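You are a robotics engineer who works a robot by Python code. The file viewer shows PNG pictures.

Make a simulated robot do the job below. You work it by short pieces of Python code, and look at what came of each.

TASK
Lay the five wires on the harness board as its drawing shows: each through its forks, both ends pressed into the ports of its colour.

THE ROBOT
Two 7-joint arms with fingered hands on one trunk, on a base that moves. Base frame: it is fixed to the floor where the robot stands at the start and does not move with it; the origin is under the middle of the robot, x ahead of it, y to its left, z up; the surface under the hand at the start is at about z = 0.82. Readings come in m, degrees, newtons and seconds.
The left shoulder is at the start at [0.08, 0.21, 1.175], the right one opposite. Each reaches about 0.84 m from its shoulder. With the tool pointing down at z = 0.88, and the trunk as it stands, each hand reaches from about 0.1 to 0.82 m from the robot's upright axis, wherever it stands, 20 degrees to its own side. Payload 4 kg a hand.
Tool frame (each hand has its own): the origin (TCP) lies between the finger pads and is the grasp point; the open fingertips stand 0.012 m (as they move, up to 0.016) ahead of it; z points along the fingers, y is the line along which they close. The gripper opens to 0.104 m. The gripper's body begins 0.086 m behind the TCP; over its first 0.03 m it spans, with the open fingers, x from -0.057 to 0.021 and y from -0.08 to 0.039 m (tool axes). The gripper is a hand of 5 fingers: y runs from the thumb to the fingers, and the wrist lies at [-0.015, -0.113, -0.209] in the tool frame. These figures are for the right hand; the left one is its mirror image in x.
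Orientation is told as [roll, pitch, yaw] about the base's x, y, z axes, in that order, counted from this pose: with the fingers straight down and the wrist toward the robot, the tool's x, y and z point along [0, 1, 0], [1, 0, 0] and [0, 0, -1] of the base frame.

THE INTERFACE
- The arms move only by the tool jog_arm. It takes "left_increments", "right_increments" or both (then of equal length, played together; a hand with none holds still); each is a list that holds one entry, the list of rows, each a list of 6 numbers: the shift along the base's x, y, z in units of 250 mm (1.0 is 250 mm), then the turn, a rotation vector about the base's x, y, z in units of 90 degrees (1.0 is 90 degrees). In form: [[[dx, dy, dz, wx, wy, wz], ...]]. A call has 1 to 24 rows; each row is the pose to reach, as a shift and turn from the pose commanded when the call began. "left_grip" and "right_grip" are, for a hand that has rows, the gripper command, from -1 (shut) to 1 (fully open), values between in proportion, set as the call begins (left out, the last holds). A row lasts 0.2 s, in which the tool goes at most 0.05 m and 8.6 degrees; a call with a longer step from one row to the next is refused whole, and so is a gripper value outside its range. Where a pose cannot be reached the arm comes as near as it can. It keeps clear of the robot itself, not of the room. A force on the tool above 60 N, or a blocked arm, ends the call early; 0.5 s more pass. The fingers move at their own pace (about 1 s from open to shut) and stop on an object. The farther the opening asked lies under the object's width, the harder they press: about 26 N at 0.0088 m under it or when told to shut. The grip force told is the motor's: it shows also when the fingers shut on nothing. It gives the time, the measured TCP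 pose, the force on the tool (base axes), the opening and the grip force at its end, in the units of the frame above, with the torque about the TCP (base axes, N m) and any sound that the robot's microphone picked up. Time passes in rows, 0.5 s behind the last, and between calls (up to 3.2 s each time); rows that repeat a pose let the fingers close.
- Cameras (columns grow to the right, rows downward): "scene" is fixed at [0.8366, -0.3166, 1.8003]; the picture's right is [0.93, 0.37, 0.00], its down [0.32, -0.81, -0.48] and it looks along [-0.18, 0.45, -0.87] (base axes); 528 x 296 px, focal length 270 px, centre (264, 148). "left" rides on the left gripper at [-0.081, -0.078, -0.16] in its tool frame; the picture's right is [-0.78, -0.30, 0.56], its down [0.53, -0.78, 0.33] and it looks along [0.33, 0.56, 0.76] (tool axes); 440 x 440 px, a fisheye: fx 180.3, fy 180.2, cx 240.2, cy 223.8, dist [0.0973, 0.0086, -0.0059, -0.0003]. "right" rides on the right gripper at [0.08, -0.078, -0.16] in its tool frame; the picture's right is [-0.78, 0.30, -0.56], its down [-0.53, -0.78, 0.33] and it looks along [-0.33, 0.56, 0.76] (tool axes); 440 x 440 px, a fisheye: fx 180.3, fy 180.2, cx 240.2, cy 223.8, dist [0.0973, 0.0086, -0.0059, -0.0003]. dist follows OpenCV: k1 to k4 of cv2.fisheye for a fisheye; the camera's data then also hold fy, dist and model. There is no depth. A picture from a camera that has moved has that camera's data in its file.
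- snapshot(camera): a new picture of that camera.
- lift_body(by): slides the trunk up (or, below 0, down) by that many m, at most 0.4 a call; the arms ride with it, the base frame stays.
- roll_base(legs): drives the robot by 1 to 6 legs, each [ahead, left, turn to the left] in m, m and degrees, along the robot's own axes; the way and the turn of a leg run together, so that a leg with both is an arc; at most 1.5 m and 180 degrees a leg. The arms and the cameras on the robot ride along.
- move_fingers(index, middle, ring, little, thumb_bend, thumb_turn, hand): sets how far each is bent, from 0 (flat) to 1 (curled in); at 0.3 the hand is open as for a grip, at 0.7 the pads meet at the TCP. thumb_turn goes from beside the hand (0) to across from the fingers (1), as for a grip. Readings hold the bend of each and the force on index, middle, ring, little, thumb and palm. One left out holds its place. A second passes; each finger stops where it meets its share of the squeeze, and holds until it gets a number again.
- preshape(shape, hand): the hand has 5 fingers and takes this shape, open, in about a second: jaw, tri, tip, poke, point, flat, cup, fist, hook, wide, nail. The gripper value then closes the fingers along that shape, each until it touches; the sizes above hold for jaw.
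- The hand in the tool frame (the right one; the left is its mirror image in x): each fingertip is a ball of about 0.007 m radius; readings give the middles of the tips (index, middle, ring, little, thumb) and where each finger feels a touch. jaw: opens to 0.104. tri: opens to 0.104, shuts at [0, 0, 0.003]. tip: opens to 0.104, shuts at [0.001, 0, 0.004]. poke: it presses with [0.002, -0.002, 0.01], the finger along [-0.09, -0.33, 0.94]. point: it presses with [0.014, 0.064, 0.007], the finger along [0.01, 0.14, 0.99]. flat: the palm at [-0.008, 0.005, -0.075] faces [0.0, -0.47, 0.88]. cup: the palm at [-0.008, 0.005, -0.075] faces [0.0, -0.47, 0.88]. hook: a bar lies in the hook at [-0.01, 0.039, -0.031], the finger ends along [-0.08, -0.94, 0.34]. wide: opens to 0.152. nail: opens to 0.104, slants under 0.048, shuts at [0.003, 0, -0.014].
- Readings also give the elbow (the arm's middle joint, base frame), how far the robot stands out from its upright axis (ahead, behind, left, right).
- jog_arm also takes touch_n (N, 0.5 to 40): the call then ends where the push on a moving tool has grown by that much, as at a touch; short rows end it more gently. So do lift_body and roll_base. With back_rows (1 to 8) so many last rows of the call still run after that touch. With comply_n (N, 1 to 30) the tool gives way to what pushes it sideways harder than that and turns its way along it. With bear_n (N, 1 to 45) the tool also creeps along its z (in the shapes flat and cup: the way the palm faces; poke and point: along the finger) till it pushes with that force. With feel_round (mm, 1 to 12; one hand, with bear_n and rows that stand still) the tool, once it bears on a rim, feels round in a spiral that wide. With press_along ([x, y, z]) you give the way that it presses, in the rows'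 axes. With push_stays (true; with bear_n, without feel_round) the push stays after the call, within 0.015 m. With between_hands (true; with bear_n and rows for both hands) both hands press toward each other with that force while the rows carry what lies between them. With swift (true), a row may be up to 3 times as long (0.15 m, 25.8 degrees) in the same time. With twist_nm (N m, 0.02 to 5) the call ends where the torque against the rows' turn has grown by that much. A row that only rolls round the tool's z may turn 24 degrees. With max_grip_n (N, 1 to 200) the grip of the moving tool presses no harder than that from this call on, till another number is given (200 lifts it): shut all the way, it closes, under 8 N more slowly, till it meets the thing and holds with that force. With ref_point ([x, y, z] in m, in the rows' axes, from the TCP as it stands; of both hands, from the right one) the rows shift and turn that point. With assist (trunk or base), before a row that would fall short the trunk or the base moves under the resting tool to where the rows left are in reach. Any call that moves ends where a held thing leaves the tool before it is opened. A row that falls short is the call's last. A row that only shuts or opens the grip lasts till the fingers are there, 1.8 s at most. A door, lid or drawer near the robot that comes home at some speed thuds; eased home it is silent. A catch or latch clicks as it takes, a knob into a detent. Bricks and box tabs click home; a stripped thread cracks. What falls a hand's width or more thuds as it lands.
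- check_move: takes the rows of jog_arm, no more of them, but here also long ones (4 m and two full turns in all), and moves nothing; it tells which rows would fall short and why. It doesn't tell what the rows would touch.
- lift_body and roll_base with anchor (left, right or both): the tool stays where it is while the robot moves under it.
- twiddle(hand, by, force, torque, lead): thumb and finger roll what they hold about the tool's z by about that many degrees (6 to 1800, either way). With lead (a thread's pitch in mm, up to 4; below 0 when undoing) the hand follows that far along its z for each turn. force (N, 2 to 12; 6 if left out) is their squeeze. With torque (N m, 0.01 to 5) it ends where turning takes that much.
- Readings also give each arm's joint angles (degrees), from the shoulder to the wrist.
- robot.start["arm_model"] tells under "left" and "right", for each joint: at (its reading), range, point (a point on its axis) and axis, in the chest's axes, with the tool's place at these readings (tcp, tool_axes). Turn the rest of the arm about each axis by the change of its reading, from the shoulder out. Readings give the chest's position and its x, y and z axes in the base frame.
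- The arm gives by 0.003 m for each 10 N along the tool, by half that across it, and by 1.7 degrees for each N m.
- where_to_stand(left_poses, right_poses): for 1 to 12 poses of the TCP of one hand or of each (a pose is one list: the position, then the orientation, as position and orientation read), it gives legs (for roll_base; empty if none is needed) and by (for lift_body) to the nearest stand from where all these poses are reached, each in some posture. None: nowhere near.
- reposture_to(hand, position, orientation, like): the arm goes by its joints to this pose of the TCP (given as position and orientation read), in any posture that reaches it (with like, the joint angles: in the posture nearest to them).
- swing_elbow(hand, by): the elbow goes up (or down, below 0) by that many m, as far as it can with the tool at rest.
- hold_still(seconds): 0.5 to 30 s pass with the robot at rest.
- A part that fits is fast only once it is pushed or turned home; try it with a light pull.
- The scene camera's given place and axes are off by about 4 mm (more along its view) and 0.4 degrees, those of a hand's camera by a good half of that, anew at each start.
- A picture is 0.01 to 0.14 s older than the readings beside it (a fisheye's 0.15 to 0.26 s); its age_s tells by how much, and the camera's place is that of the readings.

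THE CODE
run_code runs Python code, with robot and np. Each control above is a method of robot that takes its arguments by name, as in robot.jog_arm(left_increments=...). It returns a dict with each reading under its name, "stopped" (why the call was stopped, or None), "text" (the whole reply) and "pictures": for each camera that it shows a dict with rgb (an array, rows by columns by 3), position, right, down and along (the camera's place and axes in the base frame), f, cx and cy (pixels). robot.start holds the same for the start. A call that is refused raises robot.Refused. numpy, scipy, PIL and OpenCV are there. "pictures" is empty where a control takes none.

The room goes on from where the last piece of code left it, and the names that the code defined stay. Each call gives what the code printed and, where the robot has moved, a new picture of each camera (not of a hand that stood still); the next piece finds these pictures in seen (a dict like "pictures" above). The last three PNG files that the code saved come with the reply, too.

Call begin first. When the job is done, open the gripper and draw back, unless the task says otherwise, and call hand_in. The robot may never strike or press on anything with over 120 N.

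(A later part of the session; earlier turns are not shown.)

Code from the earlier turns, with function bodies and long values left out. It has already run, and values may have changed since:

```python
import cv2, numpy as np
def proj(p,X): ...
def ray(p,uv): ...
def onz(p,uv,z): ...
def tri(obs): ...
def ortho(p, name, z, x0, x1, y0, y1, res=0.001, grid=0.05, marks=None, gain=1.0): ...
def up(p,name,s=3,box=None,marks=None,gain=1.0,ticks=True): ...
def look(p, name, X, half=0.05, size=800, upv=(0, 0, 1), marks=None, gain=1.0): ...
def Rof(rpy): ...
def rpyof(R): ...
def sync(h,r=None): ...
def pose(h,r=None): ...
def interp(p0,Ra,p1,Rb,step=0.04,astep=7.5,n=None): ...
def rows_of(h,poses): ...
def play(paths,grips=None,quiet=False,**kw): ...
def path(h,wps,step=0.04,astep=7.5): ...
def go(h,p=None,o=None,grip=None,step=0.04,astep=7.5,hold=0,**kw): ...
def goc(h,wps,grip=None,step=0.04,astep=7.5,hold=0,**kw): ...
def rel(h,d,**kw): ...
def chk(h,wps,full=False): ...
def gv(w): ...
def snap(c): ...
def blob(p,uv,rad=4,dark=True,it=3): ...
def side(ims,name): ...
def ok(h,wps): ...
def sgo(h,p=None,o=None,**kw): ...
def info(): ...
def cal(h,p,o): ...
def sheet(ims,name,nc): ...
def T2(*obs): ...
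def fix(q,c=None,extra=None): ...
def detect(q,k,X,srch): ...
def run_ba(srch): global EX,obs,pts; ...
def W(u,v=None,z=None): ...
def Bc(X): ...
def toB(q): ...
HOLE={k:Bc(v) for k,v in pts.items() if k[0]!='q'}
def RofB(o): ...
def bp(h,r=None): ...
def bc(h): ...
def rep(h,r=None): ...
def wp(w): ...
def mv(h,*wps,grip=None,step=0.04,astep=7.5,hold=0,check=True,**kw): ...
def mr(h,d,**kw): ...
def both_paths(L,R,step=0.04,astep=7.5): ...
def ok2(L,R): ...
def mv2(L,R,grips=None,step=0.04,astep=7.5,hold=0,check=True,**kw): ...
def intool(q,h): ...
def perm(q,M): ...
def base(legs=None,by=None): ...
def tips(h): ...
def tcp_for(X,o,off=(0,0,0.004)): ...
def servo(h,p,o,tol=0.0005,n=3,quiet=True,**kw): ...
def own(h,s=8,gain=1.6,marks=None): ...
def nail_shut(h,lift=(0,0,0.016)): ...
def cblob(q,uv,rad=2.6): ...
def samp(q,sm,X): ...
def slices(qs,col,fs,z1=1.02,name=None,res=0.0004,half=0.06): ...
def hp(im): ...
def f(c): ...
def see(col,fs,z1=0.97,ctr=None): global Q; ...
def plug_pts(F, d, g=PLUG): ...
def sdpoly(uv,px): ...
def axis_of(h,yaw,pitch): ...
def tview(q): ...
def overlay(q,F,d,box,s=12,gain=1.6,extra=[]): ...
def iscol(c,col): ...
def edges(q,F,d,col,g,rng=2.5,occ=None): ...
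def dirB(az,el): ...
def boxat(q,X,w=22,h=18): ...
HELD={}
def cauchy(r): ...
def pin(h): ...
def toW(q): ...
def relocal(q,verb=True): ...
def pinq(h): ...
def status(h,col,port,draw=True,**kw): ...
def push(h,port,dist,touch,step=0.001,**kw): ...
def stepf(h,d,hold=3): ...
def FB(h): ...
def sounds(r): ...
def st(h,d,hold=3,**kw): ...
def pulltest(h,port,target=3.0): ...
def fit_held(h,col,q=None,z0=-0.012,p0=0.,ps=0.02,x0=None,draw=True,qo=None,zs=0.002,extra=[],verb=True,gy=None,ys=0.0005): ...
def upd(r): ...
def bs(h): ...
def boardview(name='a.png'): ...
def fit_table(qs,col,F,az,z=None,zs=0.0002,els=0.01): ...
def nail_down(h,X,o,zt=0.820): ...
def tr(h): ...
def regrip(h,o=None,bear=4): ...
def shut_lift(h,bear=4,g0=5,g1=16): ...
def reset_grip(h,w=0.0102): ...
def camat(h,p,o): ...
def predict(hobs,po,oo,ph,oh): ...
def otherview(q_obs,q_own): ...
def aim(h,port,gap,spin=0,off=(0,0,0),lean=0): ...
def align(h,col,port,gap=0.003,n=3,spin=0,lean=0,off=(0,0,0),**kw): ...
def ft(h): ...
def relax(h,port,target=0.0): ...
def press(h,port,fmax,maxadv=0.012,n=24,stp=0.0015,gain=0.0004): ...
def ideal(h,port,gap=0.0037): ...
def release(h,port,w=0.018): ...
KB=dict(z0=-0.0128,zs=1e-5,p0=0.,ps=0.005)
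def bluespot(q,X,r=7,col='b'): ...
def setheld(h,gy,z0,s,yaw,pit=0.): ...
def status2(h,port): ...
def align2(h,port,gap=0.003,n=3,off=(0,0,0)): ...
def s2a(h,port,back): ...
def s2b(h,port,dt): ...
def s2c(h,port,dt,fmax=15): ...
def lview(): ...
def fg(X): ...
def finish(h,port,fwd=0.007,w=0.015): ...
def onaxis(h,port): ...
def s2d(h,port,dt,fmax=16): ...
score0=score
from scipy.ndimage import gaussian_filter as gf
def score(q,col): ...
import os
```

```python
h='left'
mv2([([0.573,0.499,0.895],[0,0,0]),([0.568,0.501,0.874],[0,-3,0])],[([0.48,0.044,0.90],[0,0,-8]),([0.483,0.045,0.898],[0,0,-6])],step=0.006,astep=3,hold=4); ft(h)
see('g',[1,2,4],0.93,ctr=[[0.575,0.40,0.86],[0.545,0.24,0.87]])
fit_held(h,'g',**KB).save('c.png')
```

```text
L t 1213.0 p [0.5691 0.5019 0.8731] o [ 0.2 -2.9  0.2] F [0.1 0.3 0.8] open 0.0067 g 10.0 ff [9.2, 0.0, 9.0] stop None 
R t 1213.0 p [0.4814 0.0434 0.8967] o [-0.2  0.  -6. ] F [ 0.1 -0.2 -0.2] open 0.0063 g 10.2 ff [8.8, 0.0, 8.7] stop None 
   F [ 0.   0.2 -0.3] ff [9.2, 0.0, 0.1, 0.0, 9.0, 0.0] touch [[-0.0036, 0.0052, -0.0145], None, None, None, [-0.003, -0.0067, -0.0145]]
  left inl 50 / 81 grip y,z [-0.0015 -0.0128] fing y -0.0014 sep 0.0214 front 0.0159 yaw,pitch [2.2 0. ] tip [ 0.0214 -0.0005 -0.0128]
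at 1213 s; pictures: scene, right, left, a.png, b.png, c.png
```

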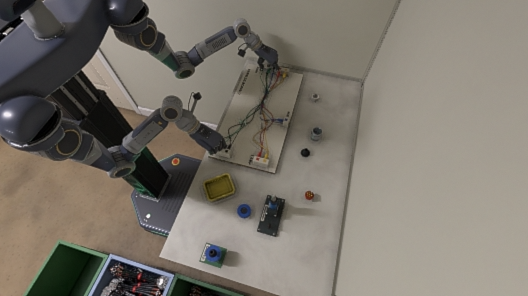

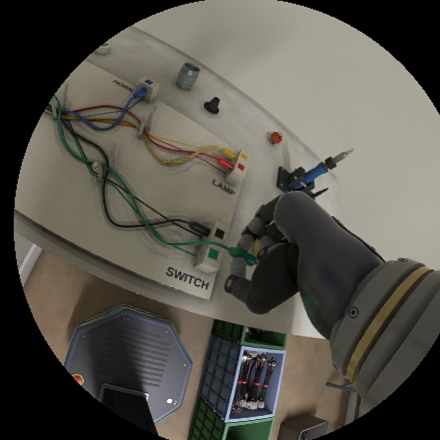

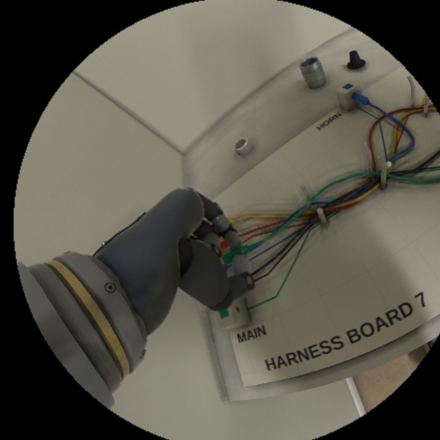

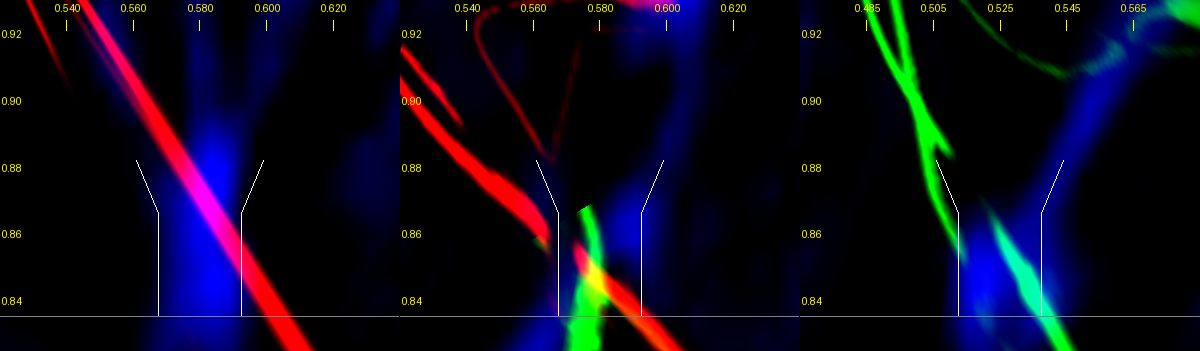

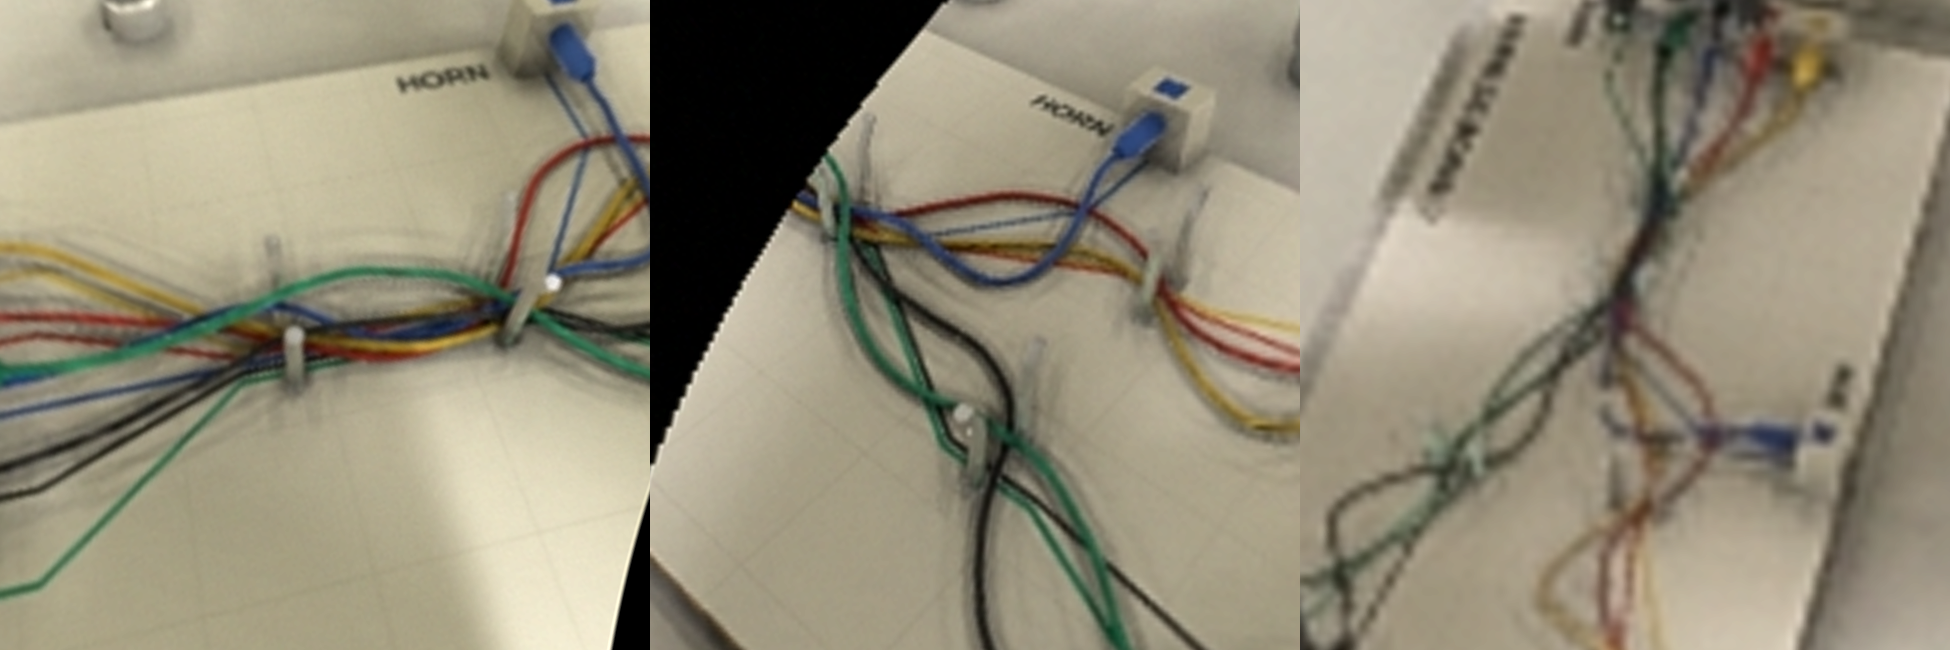

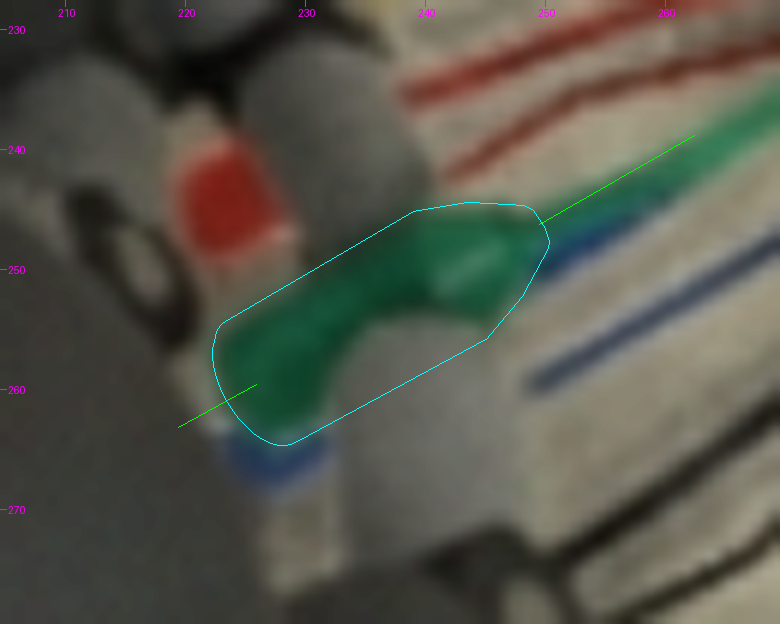

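```python
setheld(h,-0.0014,-0.0128,0.0160,1.9)
p,R=aim(h,'Mg',0.010,spin=-21); print(p,rpyof(R))
mv(h,([0.545,0.504,0.871],[0,-10,1]),(p+[0,0,0.02],R),step=0.005,astep=3,hold=1); ft(h)
r=mv(h,(p+[-0.0005,0,0.002],R),step=0.003,hold=2,touch_n=2); ft(h); info()
e,I=status2(h,'Mg'); see('g',[1,2,4],0.93,ctr=[[0.565,0.42,0.86],[0.545,0.24,0.87]]); I.save('c.png')
```

```text
[0.5298 0.5053 0.8429] [ -0.7292 -20.9879   2.0351]
L t 1215.2 p [0.5284 0.5045 0.8617] o [ -0.8 -21.    2.4] F [-0.2 -0.1 -1. ] open 0.0065 g 10.3 ff [9.5, 0.0, 9.2] stop None 
   F [-0.2 -0.1 -1. ] ff [9.5, 0.0, 0.0, 0.0, 9.2, 0.0] touch [[-0.0041, 0.0038, -0.0137], None, None, None, [-0.0032, -0.0072, -0.0147]]
L t 1217.4 p [0.53   0.5054 0.8428] o [ -0.8 -20.9   2.4] F [ 0.3 -0.3 -0.6] open 0.0065 g 9.8 ff [9.4, 0.0, 9.3] stop None 
   F [ 0.2 -0.1 -0.6] ff [9.4, 0.0, 0.0, 0.0, 9.3, 0.1] touch [[-0.0049, 0.0045, -0.014], None, None, None, [-0.0027, -0.007, -0.0154]]
   left_elbow [0.1615, 0.2831, 0.9341]
   right_elbow [0.1894, -0.1096, 0.9362]
   left_joint angles [89.0, 12.9, -31.5, 88.0, 55.9, -66.6, -60.9]
   right_joint angles [-89.1, 17.3, 41.0, 107.8, -39.9, -93.3, 40.2]
   stands out [0.454, 0.27, 0.561, 0.276]
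   robot x, y, heading [0.1138, 0.0215, 4.9]
   chest position [0.1127, 0.0213, 1.2294]
   trunk travel left (down, up) [-0.605, 0.235]
   pin-hole [ 0.0012 -0.01    0.0004]
at 1218 s; pictures: scene, left, a.png, b.png, c.png
```

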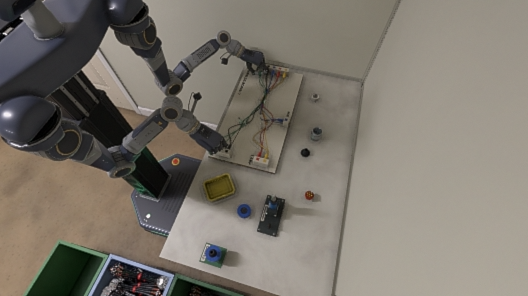

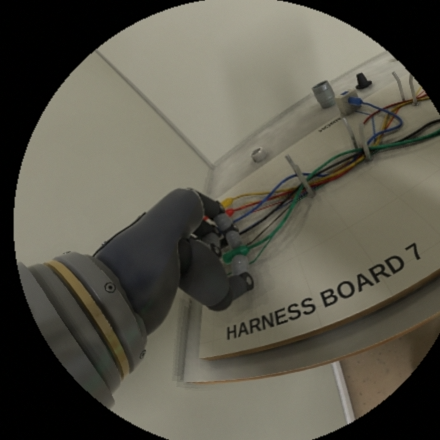

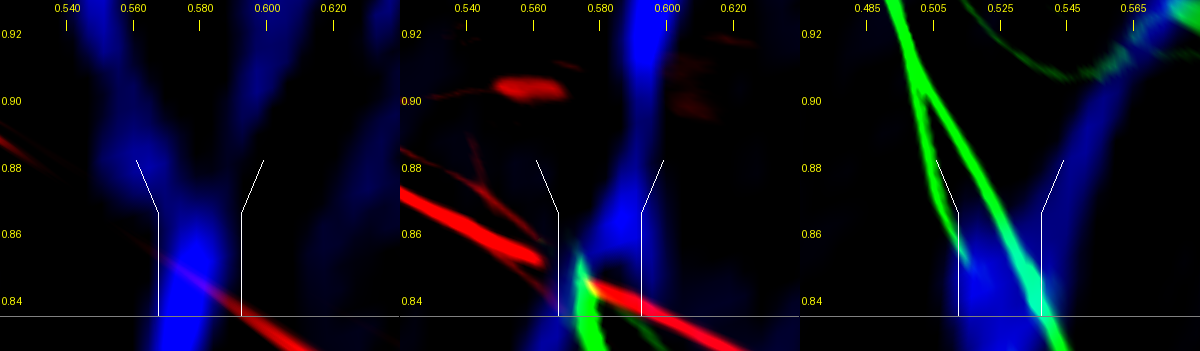

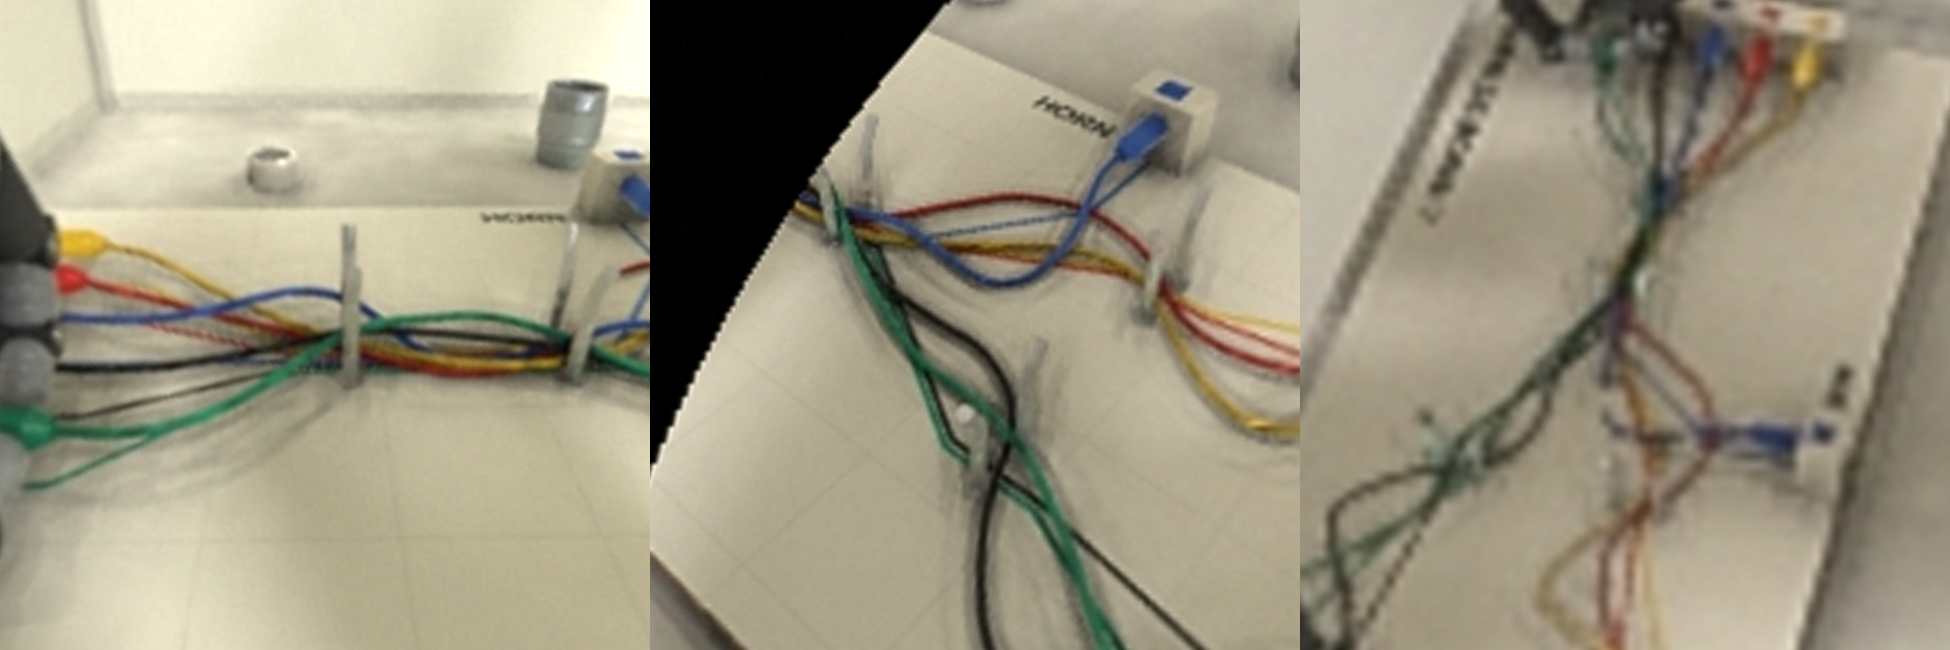

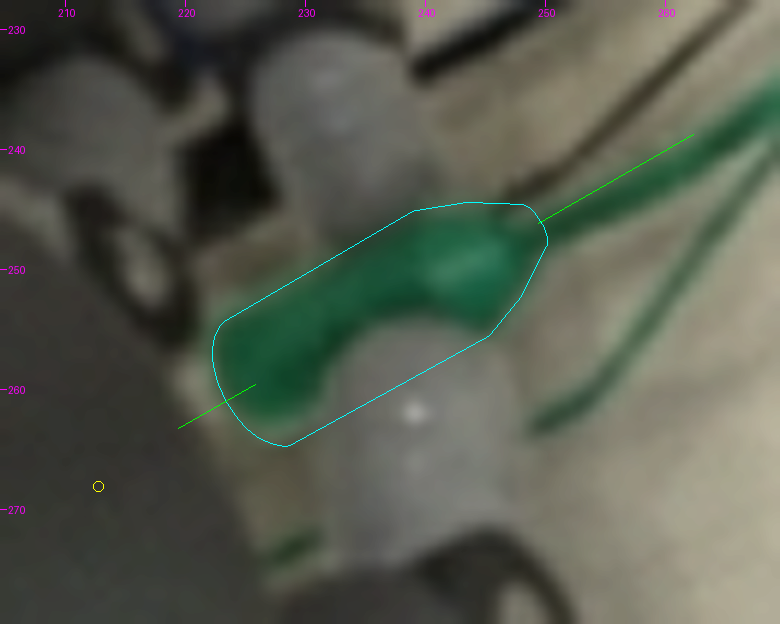

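```python
mr('right',[0.002,0.015,-0.002],step=0.005,quiet=True)
setheld(h,-0.0015,-0.0128,0.0160,3.0)
I0=align2(h,'Mg',0.003); ft(h)
push(h,'Mg',0.009,3); ft(h)
e,I1=status2(h,'Mg')
print(press(h,'Mg',5.5,0.005,stp=0.001)); ft(h)
e,I2=status(h,'g','Mg',**KB); side([I0,I2],'a.png')
```

```text
pin-hole [ 0.0017 -0.0098  0.0005]
   pin-hole [-0.0003 -0.0023 -0.001 ]
   pin-hole [-0.0018 -0.003   0.0004]
   pin-hole [ 0.0009 -0.003   0.0007]
   F [-0.1  0.1  0. ] ff [9.6, 0.1, 0.0, 0.0, 9.3, 0.1] touch [[-0.004, 0.004, -0.014], None, None, None, [-0.0037, -0.0072, -0.0149]]
L t 1224.4 p [0.5296 0.5185 0.8441] o [ -0.7 -20.9   2.4] F [ 0.3 -2.   0.9] open 0.0068 g 10.2 ff [9.0, 0.0, 8.6] stop stopped in row 9 (left hand): the force on the tool changed by as much as was asked; the commanded pose now lies on the row's line, as far along as the tool got 
   F [ 0.3 -2.   0.9] ff [9.0, 0.0, 0.0, 0.0, 8.6, 0.1] touch [[-0.005, 0.0042, -0.0141], None, None, None, [-0.0052, -0.0071, -0.0148]]
   pin-hole [ 0.0005  0.004  -0.0015]
   p [0.5302 0.5183 0.8449] F [ 0.7 -3.2  0.5] open 0.0067 [] 
   p [0.53   0.5184 0.8449] F [ 0.4 -3.8  0.5] open 0.0067 [] 
   p [0.529  0.5195 0.8452] F [ 1.  -4.6  0.7] open 0.0067 [] 
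   p [0.5301 0.5206 0.8437] F [ 0.5 -5.3  0.7] open 0.0067 [] 
   p [0.5306 0.5188 0.8443] F [ 0.6 -5.7  0.5] open 0.0068 [] 
force
   F [ 0.6 -5.7  0.5] ff [10.0, 0.1, 0.0, 0.0, 9.3, 0.0] touch [[-0.0041, 0.0038, -0.0128], None, None, None, [-0.004, -0.0068, -0.015]]
  left inl 58 / 82 grip y,z [-0.0017 -0.0128] fing y -0.0017 sep 0.0201 front 0.0137 yaw,pitch [-3.7  0. ] tip [ 0.0192 -0.0031 -0.0128]
   pin-hole [-0.0013  0.003  -0.0003]
at 1229 s; pictures: scene, right, left, a.png
```

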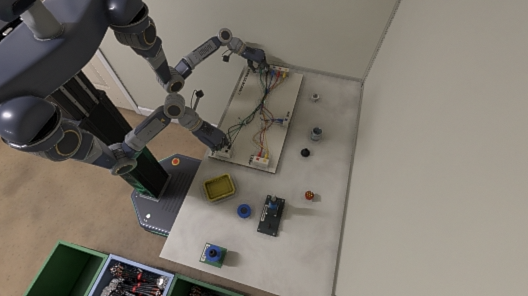

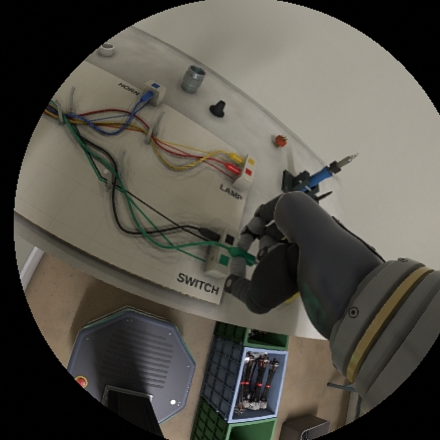

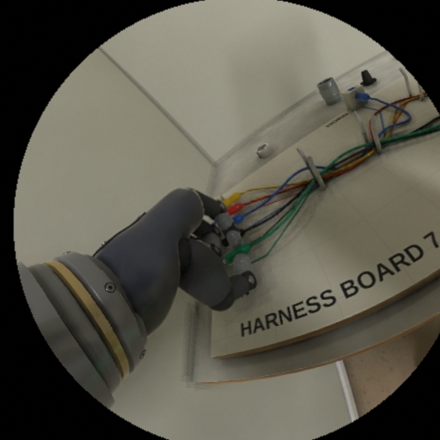

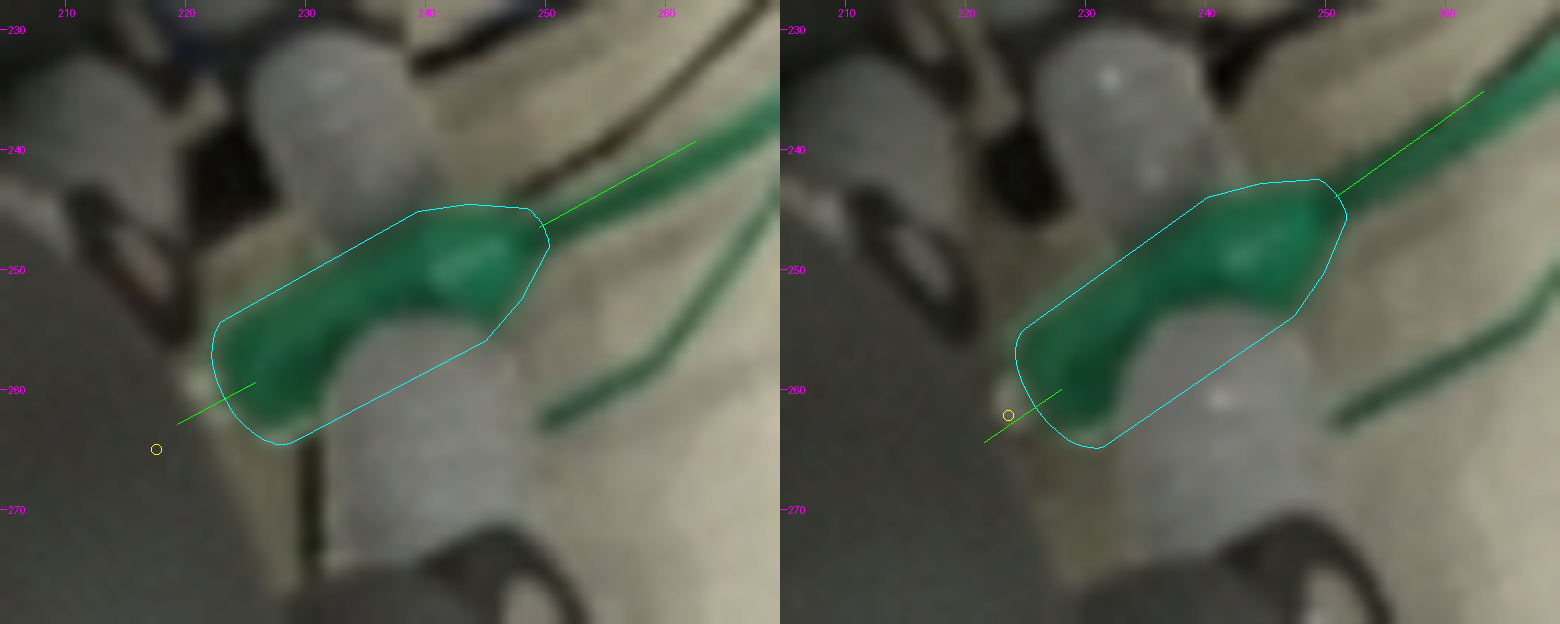

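```python
st(h,bc(h)[1]@np.array([0,-0.0015,0]))
e,I1=status(h,'g','Mg',**KB)
print(press(h,'Mg',8.3,0.004,stp=0.001)); ft(h)
relax(h,'Mg',0)
e,I2=status(h,'g','Mg',**KB); side([I1,I2],'a.png')
```

```text
p [0.5296 0.519  0.8426] F [ 1.6 -6.5  0.7] open 0.0067 [] 
  left inl 54 / 83 grip y,z [-0.0014 -0.0128] fing y -0.0017 sep 0.0201 front 0.0146 yaw,pitch [-0.  0.] tip [ 0.0201 -0.0014 -0.0128]
   pin-hole [-0.0008  0.0036  0.0001]
   p [0.5295 0.5204 0.8431] F [ 1.4 -6.9  0.5] open 0.0067 [] 
   p [0.5303 0.5213 0.8447] F [ 0.4 -8.4  0.6] open 0.0066 [] 
force
   F [ 0.4 -8.4  0.6] ff [10.1, 0.0, 0.1, 0.0, 9.8, 0.1] touch [[-0.0028, 0.0044, -0.0135], None, None, None, [-0.0038, -0.0066, -0.0154]]
   p [0.5309 0.5207 0.844 ] F [-0.3 -4.4  0.2] open 0.0066 [] 
   p [0.5307 0.5198 0.8436] F [ 0.1 -2.4 -0.3] open 0.0065 [] 
   p [0.5304 0.5189 0.8431] F [-0.4 -0.1 -0.5] open 0.0065 [] 
  left inl 50 / 81 grip y,z [-0.0018 -0.0128] fing y -0.0018 sep 0.0203 front 0.0159 yaw,pitch [0.1 0. ] tip [ 0.0214 -0.0017 -0.0128]
   pin-hole [-0.0007  0.0043  0.0001]
at 1235 s; pictures: scene, a.png
```

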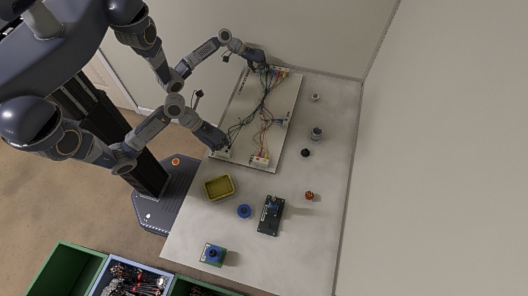

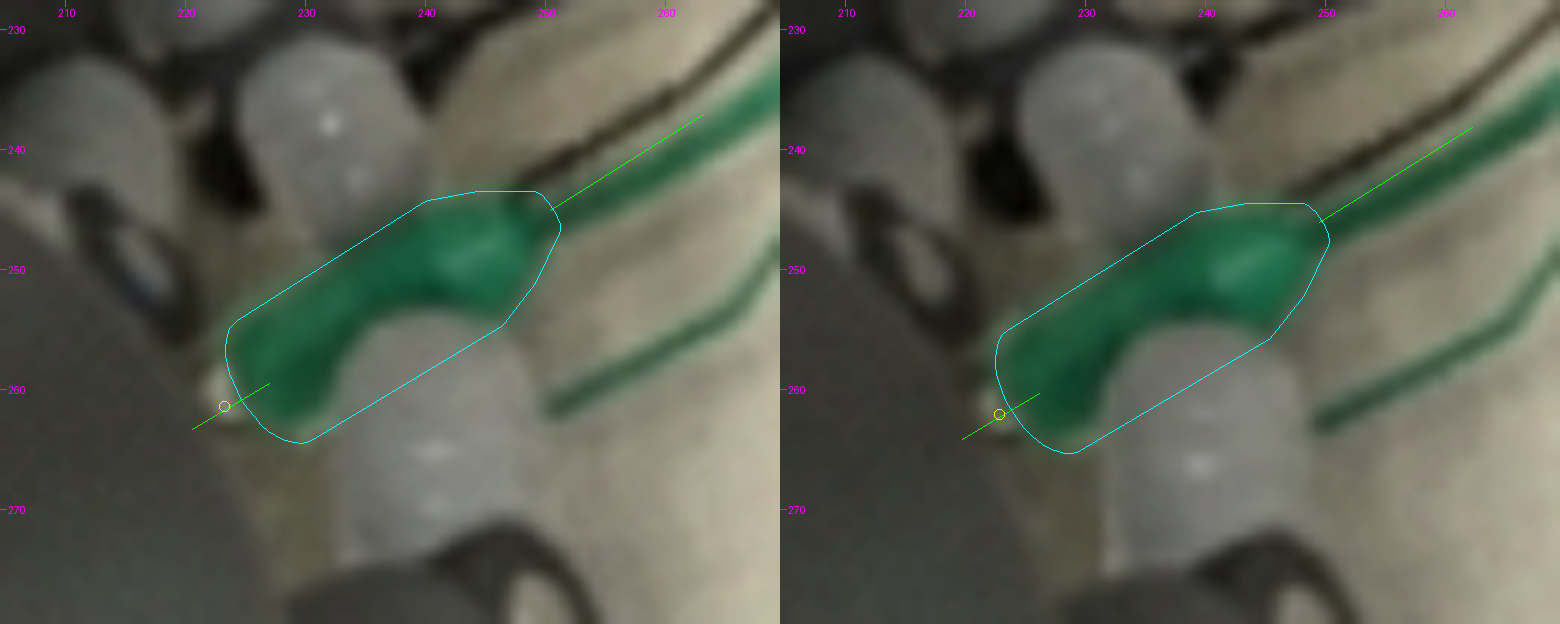

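```python
st(h,[0,0.004,0])
print(press(h,'Mg',9.3,0.004,stp=0.001)); ft(h)
relax(h,'Mg',0)
e,I2=status(h,'g','Mg',**KB)
assert e[1]>0.0037
s2a(h,'Mg',0.0248-HELD[h]['x'][2])
```

```text
p [0.531  0.5214 0.8455] F [-1.3 -2.9 -0.1] open 0.0064 [] 
   p [0.5308 0.5216 0.8452] F [-0.5 -5.1 -0.3] open 0.0064 [] 
   p [0.5308 0.5216 0.8452] F [ 0.3 -5.4  0.3] open 0.0064 [] 
   p [0.5311 0.5204 0.8433] F [-0.5 -7.2  0.1] open 0.0064 [] 
   p [0.5308 0.5206 0.8433] F [-0.1 -8.3  0. ] open 0.0064 [] 
   p [0.532  0.5202 0.844 ] F [-0.6 -8.7  0.2] open 0.0064 [] 
   p [0.5318 0.5209 0.8439] F [-0.4 -9.5  0.2] open 0.0064 [] 
force
   F [-0.4 -9.5  0.2] ff [9.3, 0.1, 0.0, 0.1, 10.1, 0.0] touch [[-0.0039, 0.0041, -0.0144], None, None, None, [-0.0025, -0.0068, -0.0149]]
   p [0.5301 0.5214 0.8435] F [-0.7 -5.1 -0.1] open 0.0064 [] 
   p [0.5301 0.521  0.8434] F [-1.  -3.3  0.3] open 0.0065 [] 
   p [0.5297 0.5196 0.8428] F [-0.4 -1.5 -0.2] open 0.0064 [] 
   p [0.5297 0.5194 0.8428] F [-0.5 -0.5 -0.7] open 0.0064 [] 
  left inl 51 / 82 grip y,z [-0.0018 -0.0128] fing y -0.0025 sep 0.02 front 0.0153 yaw,pitch [1.4 0. ] tip [ 0.0208 -0.0012 -0.0128]
   pin-hole [-0.0012  0.0051  0.0007]
   F [-0.4  0.1 -0.2] ff [0.1, 0.0, 0.1, 0.1, 0.1, 0.1] touch None
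    g 0.1 touch [None, None] tips [-0.0031, 0.0151, -0.014] [-0.0021, -0.0149, -0.0152]
   ideal front [ 0.0117 -0.0009 -0.0117] rear [-0.0178 -0.0021 -0.0117]
L t 1248.1 p [0.5291 0.5101 0.8435] o [ -0.9 -20.8   2.6] F [ 0.7 -0.2 -0.5] open 0.0152 g 0.0 ff [0.0, 0.1, 0.1] stop None 
   F [ 0.1 -0.   0.1] ff [0.0, 0.1, 0.0, 0.0, 0.1, 0.1] touch None
   ideal front [ 0.0226 -0.0002 -0.0126] rear [-0.0069 -0.0015 -0.0126]
    g 0.0 touch [None, None] tips [-0.0031, 0.0151, -0.014] [-0.0021, -0.0149, -0.0152]
at 1248 s; pictures: scene, left, a.png
```

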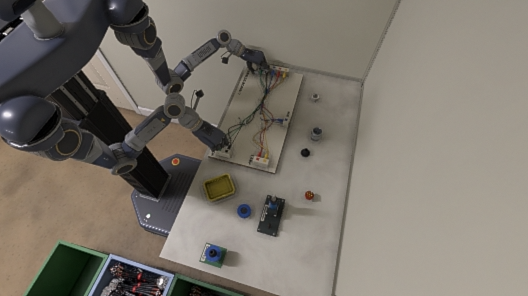

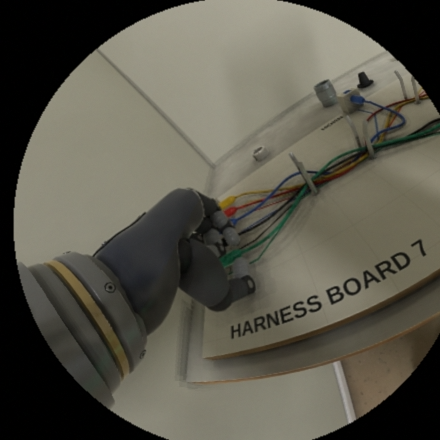

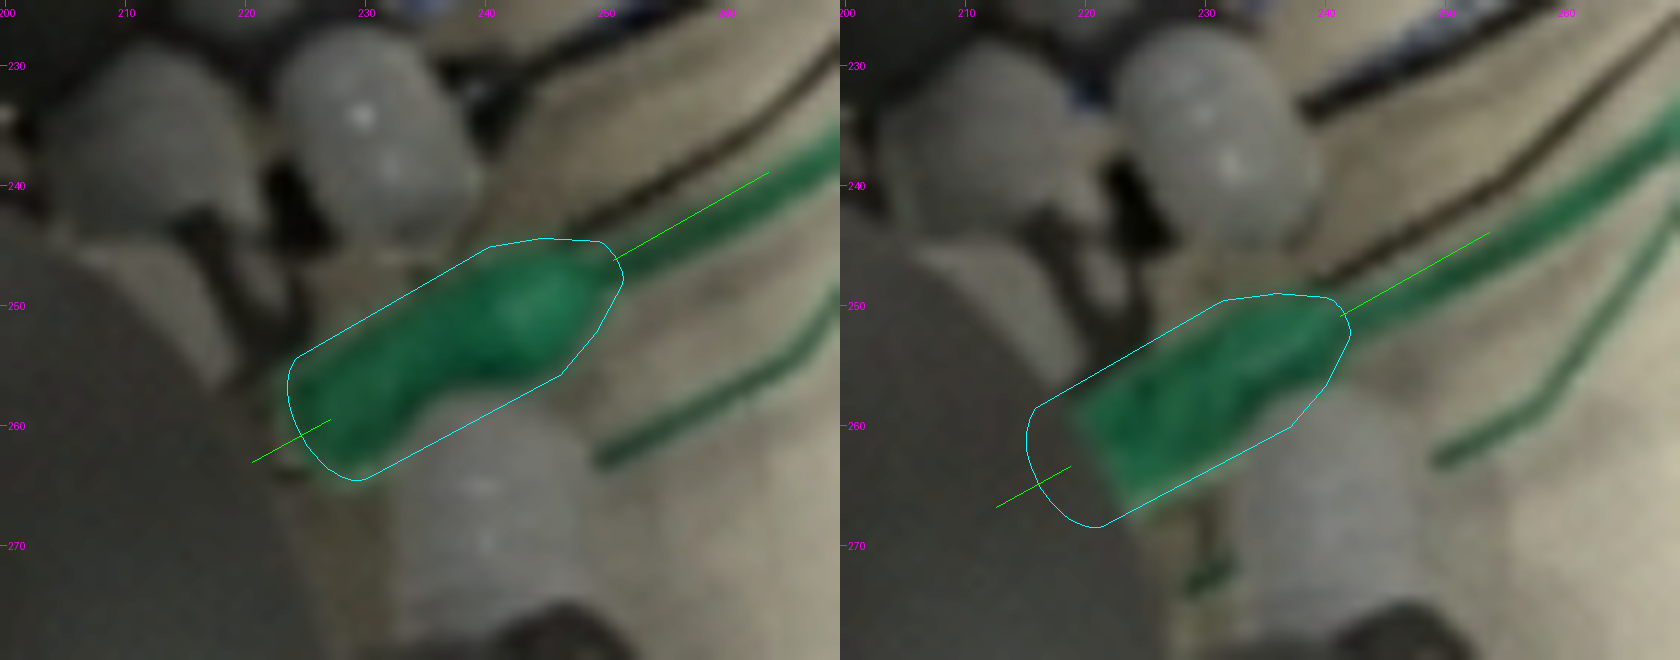

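```python
print(s2d(h,'Mg',[0.0008,0,0.001]))
```

```text
F [-0.1 -0.4 -0. ] ff [0.0, 0.1, 0.0, 0.0, 0.0, 0.0] touch None
    g 2.7 touch [[-0.0011, 0.0049, -0.0137], [-0.0001, -0.0066, -0.0156]] tips [-0.003, 0.0086, -0.0129] [-0.0029, -0.0119, -0.015]
   F [-0.1 -0.2  0. ] ff [2.3, 0.0, 0.0, 0.1, 2.1, 0.0] touch [[-0.0011, 0.0049, -0.0137], None, None, None, [-0.0001, -0.0066, -0.0156]]
    g 5.8 touch [[-0.0021, 0.004, -0.0137], [0.0001, -0.0062, -0.015]] tips [-0.0035, 0.0088, -0.0138] [-0.0031, -0.0116, -0.0161]
   F [ 0.1 -0.8  0. ] ff [3.9, 0.1, 0.0, 0.0, 4.2, 0.1] touch [[-0.0021, 0.004, -0.0137], None, None, None, [0.0001, -0.0062, -0.015]]
sep 0.0204
   p [0.5294 0.5106 0.8429] F [-0.3 -3.4  0. ] open 0.0052 [] 
   p [0.5294 0.5107 0.8429] F [ 0.3 -5.   0. ] open 0.0053 [] 
    g 20.4 touch [[-0.0014, 0.0042, -0.0142], [-0.0011, -0.0064, -0.0151]] tips [-0.0036, 0.0085, -0.0143] [-0.0041, -0.0105, -0.0159]
   F [ 0.1 -5.4 -0. ] ff [17.4, 0.1, 0.0, 0.0, 16.7, 0.0] touch [[-0.0014, 0.0042, -0.0142], None, None, None, [-0.0011, -0.0064, -0.0151]]
   axis err [-0.0014  0.      0.0001]
   p [0.5295 0.5102 0.8429] F [ 0.9 -5.9 -0.2] open 0.0037 [] 
   ideal front [ 0.022  -0.0019 -0.0126] rear [-0.0074 -0.003  -0.0126]
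   p [0.5295 0.5103 0.8432] F [ 0.7 -7.9  0. ] open 0.0037 [] 
   p [0.5317 0.5114 0.8445] F [ 0.4 -9.7  0.6] open 0.0037 [] 
   p [0.5316 0.5117 0.845 ] F [  0.4 -10.5   0.1] open 0.0037 [] 
   p [0.5315 0.5127 0.8433] F [  0.3 -12.2   0.5] open 0.0038 [] 
   p [0.531  0.5156 0.8444] F [  0.8 -10.1   0.9] open 0.0037 ['heard: snap'] 
   F [  0.8 -10.1   0.9] ff [20.4, 0.0, 0.0, 0.0, 17.3, 0.0] touch [[-0.002, 0.004, -0.0137], None, None, None, [-0.0029, -0.0061, -0.015]]
    g 20.5 touch [[-0.002, 0.004, -0.0137], [-0.0029, -0.0061, -0.015]] tips [-0.0036, 0.0085, -0.0143] [-0.0045, -0.0105, -0.0154]
   ideal front [ 0.0209 -0.0006 -0.013 ] rear [-0.0086 -0.0016 -0.013 ]
snap
at 1260 s; pictures: scene, left, a.png
```

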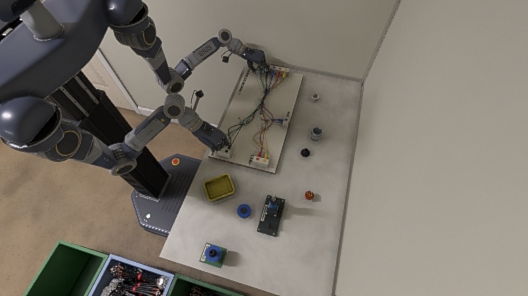

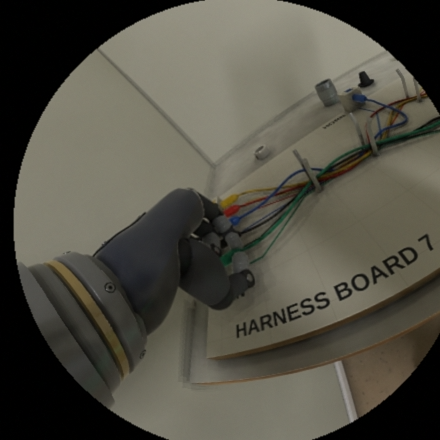

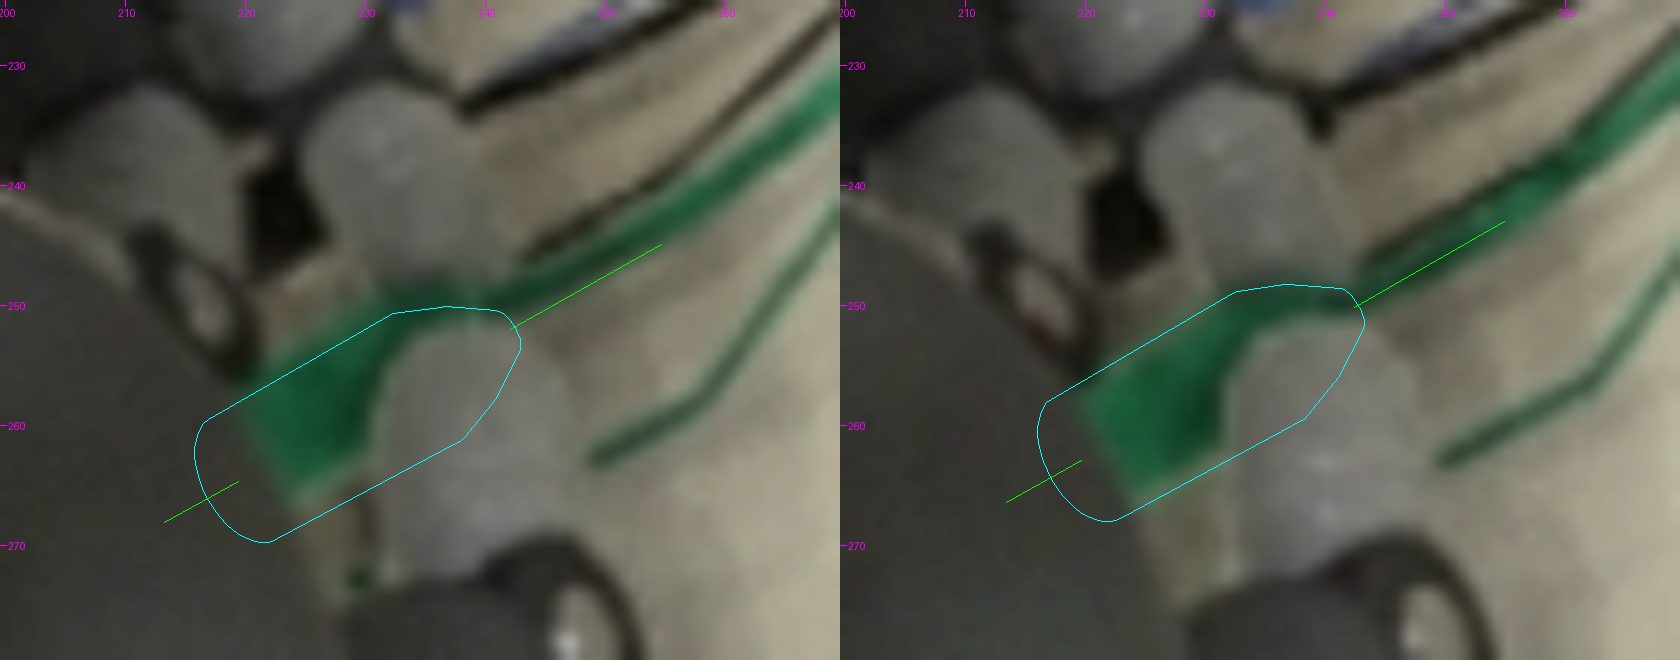

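```python
finish(h,'Mg',fwd=0.006)
mv(h,([0.52,0.51,0.93],[0,-15,0]),step=0.015)
mv(h,([0.50,0.50,1.0],[0,0,0]),step=0.02,hold=1)
c=bs('left'); side([look(c,None,HOLE['Mb']+[0.0,-0.01,0],0.08,700,gain=1.4)['I'],look(bs('scene'),None,HOLE['Mb']+[0.0,-0.01,0],0.08,700,gain=1.3)['I']],'a.png')
```

```text
p [0.5312 0.5157 0.8445] F [ -0.6 -11.5   0.5] open 0.0037 [] 
   p [0.5311 0.5154 0.8445] F [-0.6 -7.6  0. ] open 0.0036 [] 
   p [0.5307 0.5151 0.8444] F [-0. -3. -0.] open 0.0032 [] 
   p [0.5279 0.5147 0.843 ] F [ 0.2 -0.2 -0.5] open 0.0031 [] 
    g 10.3 touch [[-0.0029, 0.0047, -0.0137], [-0.0022, -0.0063, -0.0154]] tips [-0.0036, 0.0082, -0.0144] [-0.0034, -0.0122, -0.016]
   p [0.5295 0.5203 0.843 ] F [-0.6  2.1  0.4] open 0.0067 [] 
   p [0.5287 0.5191 0.8434] F [0.4 3.4 0.3] open 0.0066 [] 
   p [0.5293 0.5204 0.8415] F [-0.1  1.3  0. ] open 0.0065 [] 
pull 3.3959550594448626
   p [0.5293 0.5205 0.8415] F [ 0.1 -0.1  0.1] open 0.0065 [] 
   F [ 0. -0. -0.] ff [0.2, 0.0, 0.0, 0.0, 0.0, 0.0] touch None
L t 1277.4 p [0.5138 0.5206 0.8848] o [ -0.9 -20.8   2.6] F [-0.5 -0.2 -0.3] open 0.0143 g 0.0 ff [0.0, 0.0, 0.0] stop None 
L t 1278.6 p [0.5217 0.5105 0.9284] o [ -0.  -15.    0.2] F [ 0.6 -0.7 -0.4] open 0.0143 g 0.0 ff [0.0, 0.0, 0.0] stop None 
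L t 1280.1 p [0.5013 0.4997 1.0001] o [-0.1 -0.3 -0. ] F [-0.4 -0.1  0.2] open 0.0143 g 0.1 ff [0.0, 0.0, 0.0] stop None
at 1280 s; pictures: scene, left, a.png
```

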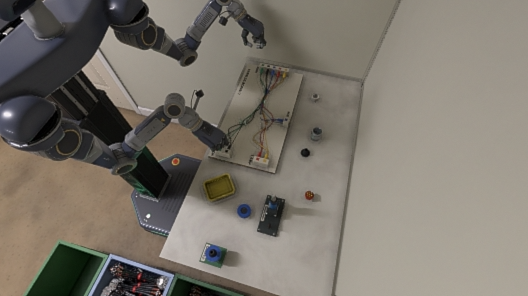

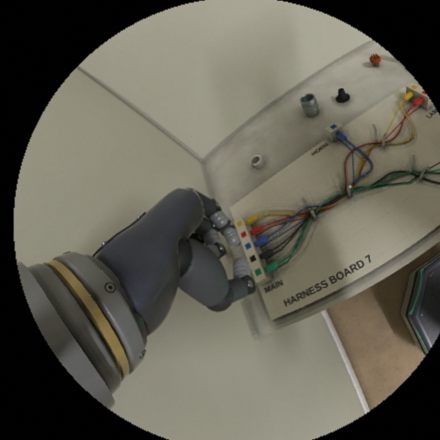

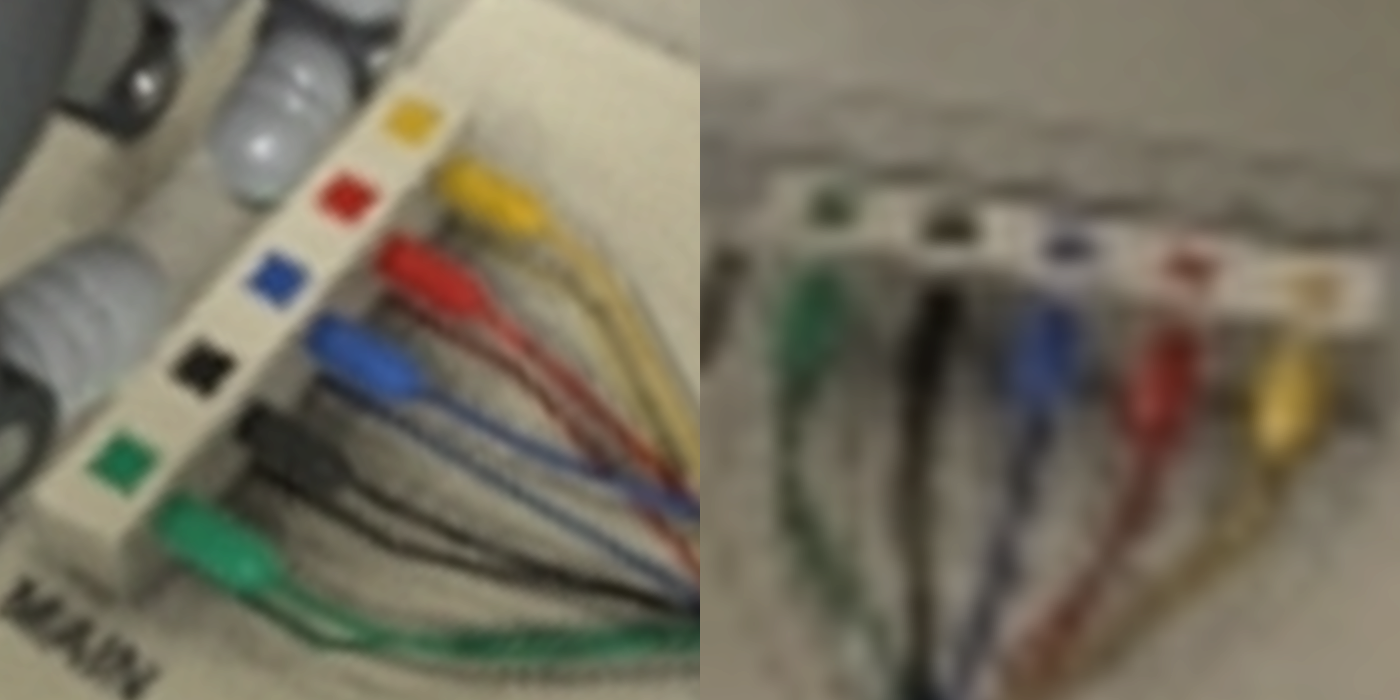

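```python
mv('left',([0.52,0.42,1.0],[0,0,0]))
h='right'
I0=fit_held(h,'g',**KB); tr(h)
setheld(h,-0.0019,-0.0128,0.0166,2.8)
p,R=aim(h,'Sg',0.008,spin=-21); print(p,rpyof(R))
mv(h,(p+[-0.003,-0.003,0.042],R),step=0.008,astep=3,hold=1)
r=mv(h,(p+[-0.001,0,0.012],R),step=0.004,hold=1,touch_n=2.5); ft(h)
if not r['stopped']:
    r=mv(h,(p+[0,0,0.0015],R),step=0.003,hold=2,touch_n=2); ft(h)
info(); e,I=status2(h,'Sg'); see('g',[1,2,4],0.93,ctr=[[0.545,0.22,0.86],[0.51,0.17,0.86]]); side([I0,I],'c.png')
```

```text
L t 1281.2 p [0.522  0.4201 1.0001] o [-0.1 -0.3 -0. ] F [ 0.2  0.3 -1.1] open 0.0143 g 0.1 ff [0.0, 0.0, 0.0] stop None 
  right inl 55 / 81 grip y,z [-0.0022 -0.0128] fing y -0.0018 sep 0.0211 front 0.0165 yaw,pitch [4.4 0. ] tip [-0.0219 -0.0002 -0.0128]
    g 10.0 touch [[0.003, 0.0043, -0.0134], [0.003, -0.0066, -0.0147]] tips [0.004, 0.0087, -0.0146] [0.0036, -0.0124, -0.0148]
[0.4931 0.0966 0.8438] [  1.0743 -20.9737  -2.9989]
R t 1283.7 p [0.491  0.0908 0.885 ] o [  0.7 -20.9  -2.6] F [ 0.7  0.1 -0.4] open 0.0057 g 10.0 ff [8.8, 0.0, 8.8] stop None 
R t 1285.8 p [0.493  0.0945 0.8549] o [  0.8 -20.8  -2.5] F [ 0.5  0.1 -0.5] open 0.0057 g 10.0 ff [8.7, 0.1, 8.8] stop None 
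   F [ 0.5  0.1 -0.5] ff [8.7, 0.1, 0.1, 0.1, 8.8, 0.1] touch [[0.0024, 0.005, -0.0144], None, None, None, [0.0031, -0.0069, -0.0147]]
R t 1287.3 p [0.494  0.0942 0.8447] o [  0.8 -20.8  -2.5] F [-0.2 -0.1 -0.8] open 0.0057 g 9.6 ff [8.7, 0.1, 8.8] stop None 
   F [-0.4  0.  -0.1] ff [8.7, 0.1, 0.0, 0.0, 8.8, 0.0] touch [[0.0035, 0.0045, -0.0138], None, None, None, [0.0037, -0.0075, -0.0158]]
   left_elbow [0.1871, 0.3982, 0.975]
   right_elbow [0.1987, -0.1618, 0.9311]
   left_joint angles [76.3, 36.1, -37.5, 112.1, 44.0, -101.5, -13.3]
   right_joint angles [-89.0, 7.5, 24.0, 92.9, -56.3, -75.6, 69.5]
   stands out [0.464, 0.27, 0.476, 0.274]
   robot x, y, heading [0.1138, 0.0215, 4.9]
   chest position [0.1132, 0.0231, 1.2285]
   trunk travel left (down, up) [-0.605, 0.235]
   pin-hole [0.     0.006  0.0025]
at 1287 s; pictures: scene, right, left, a.png, b.png, c.png
```

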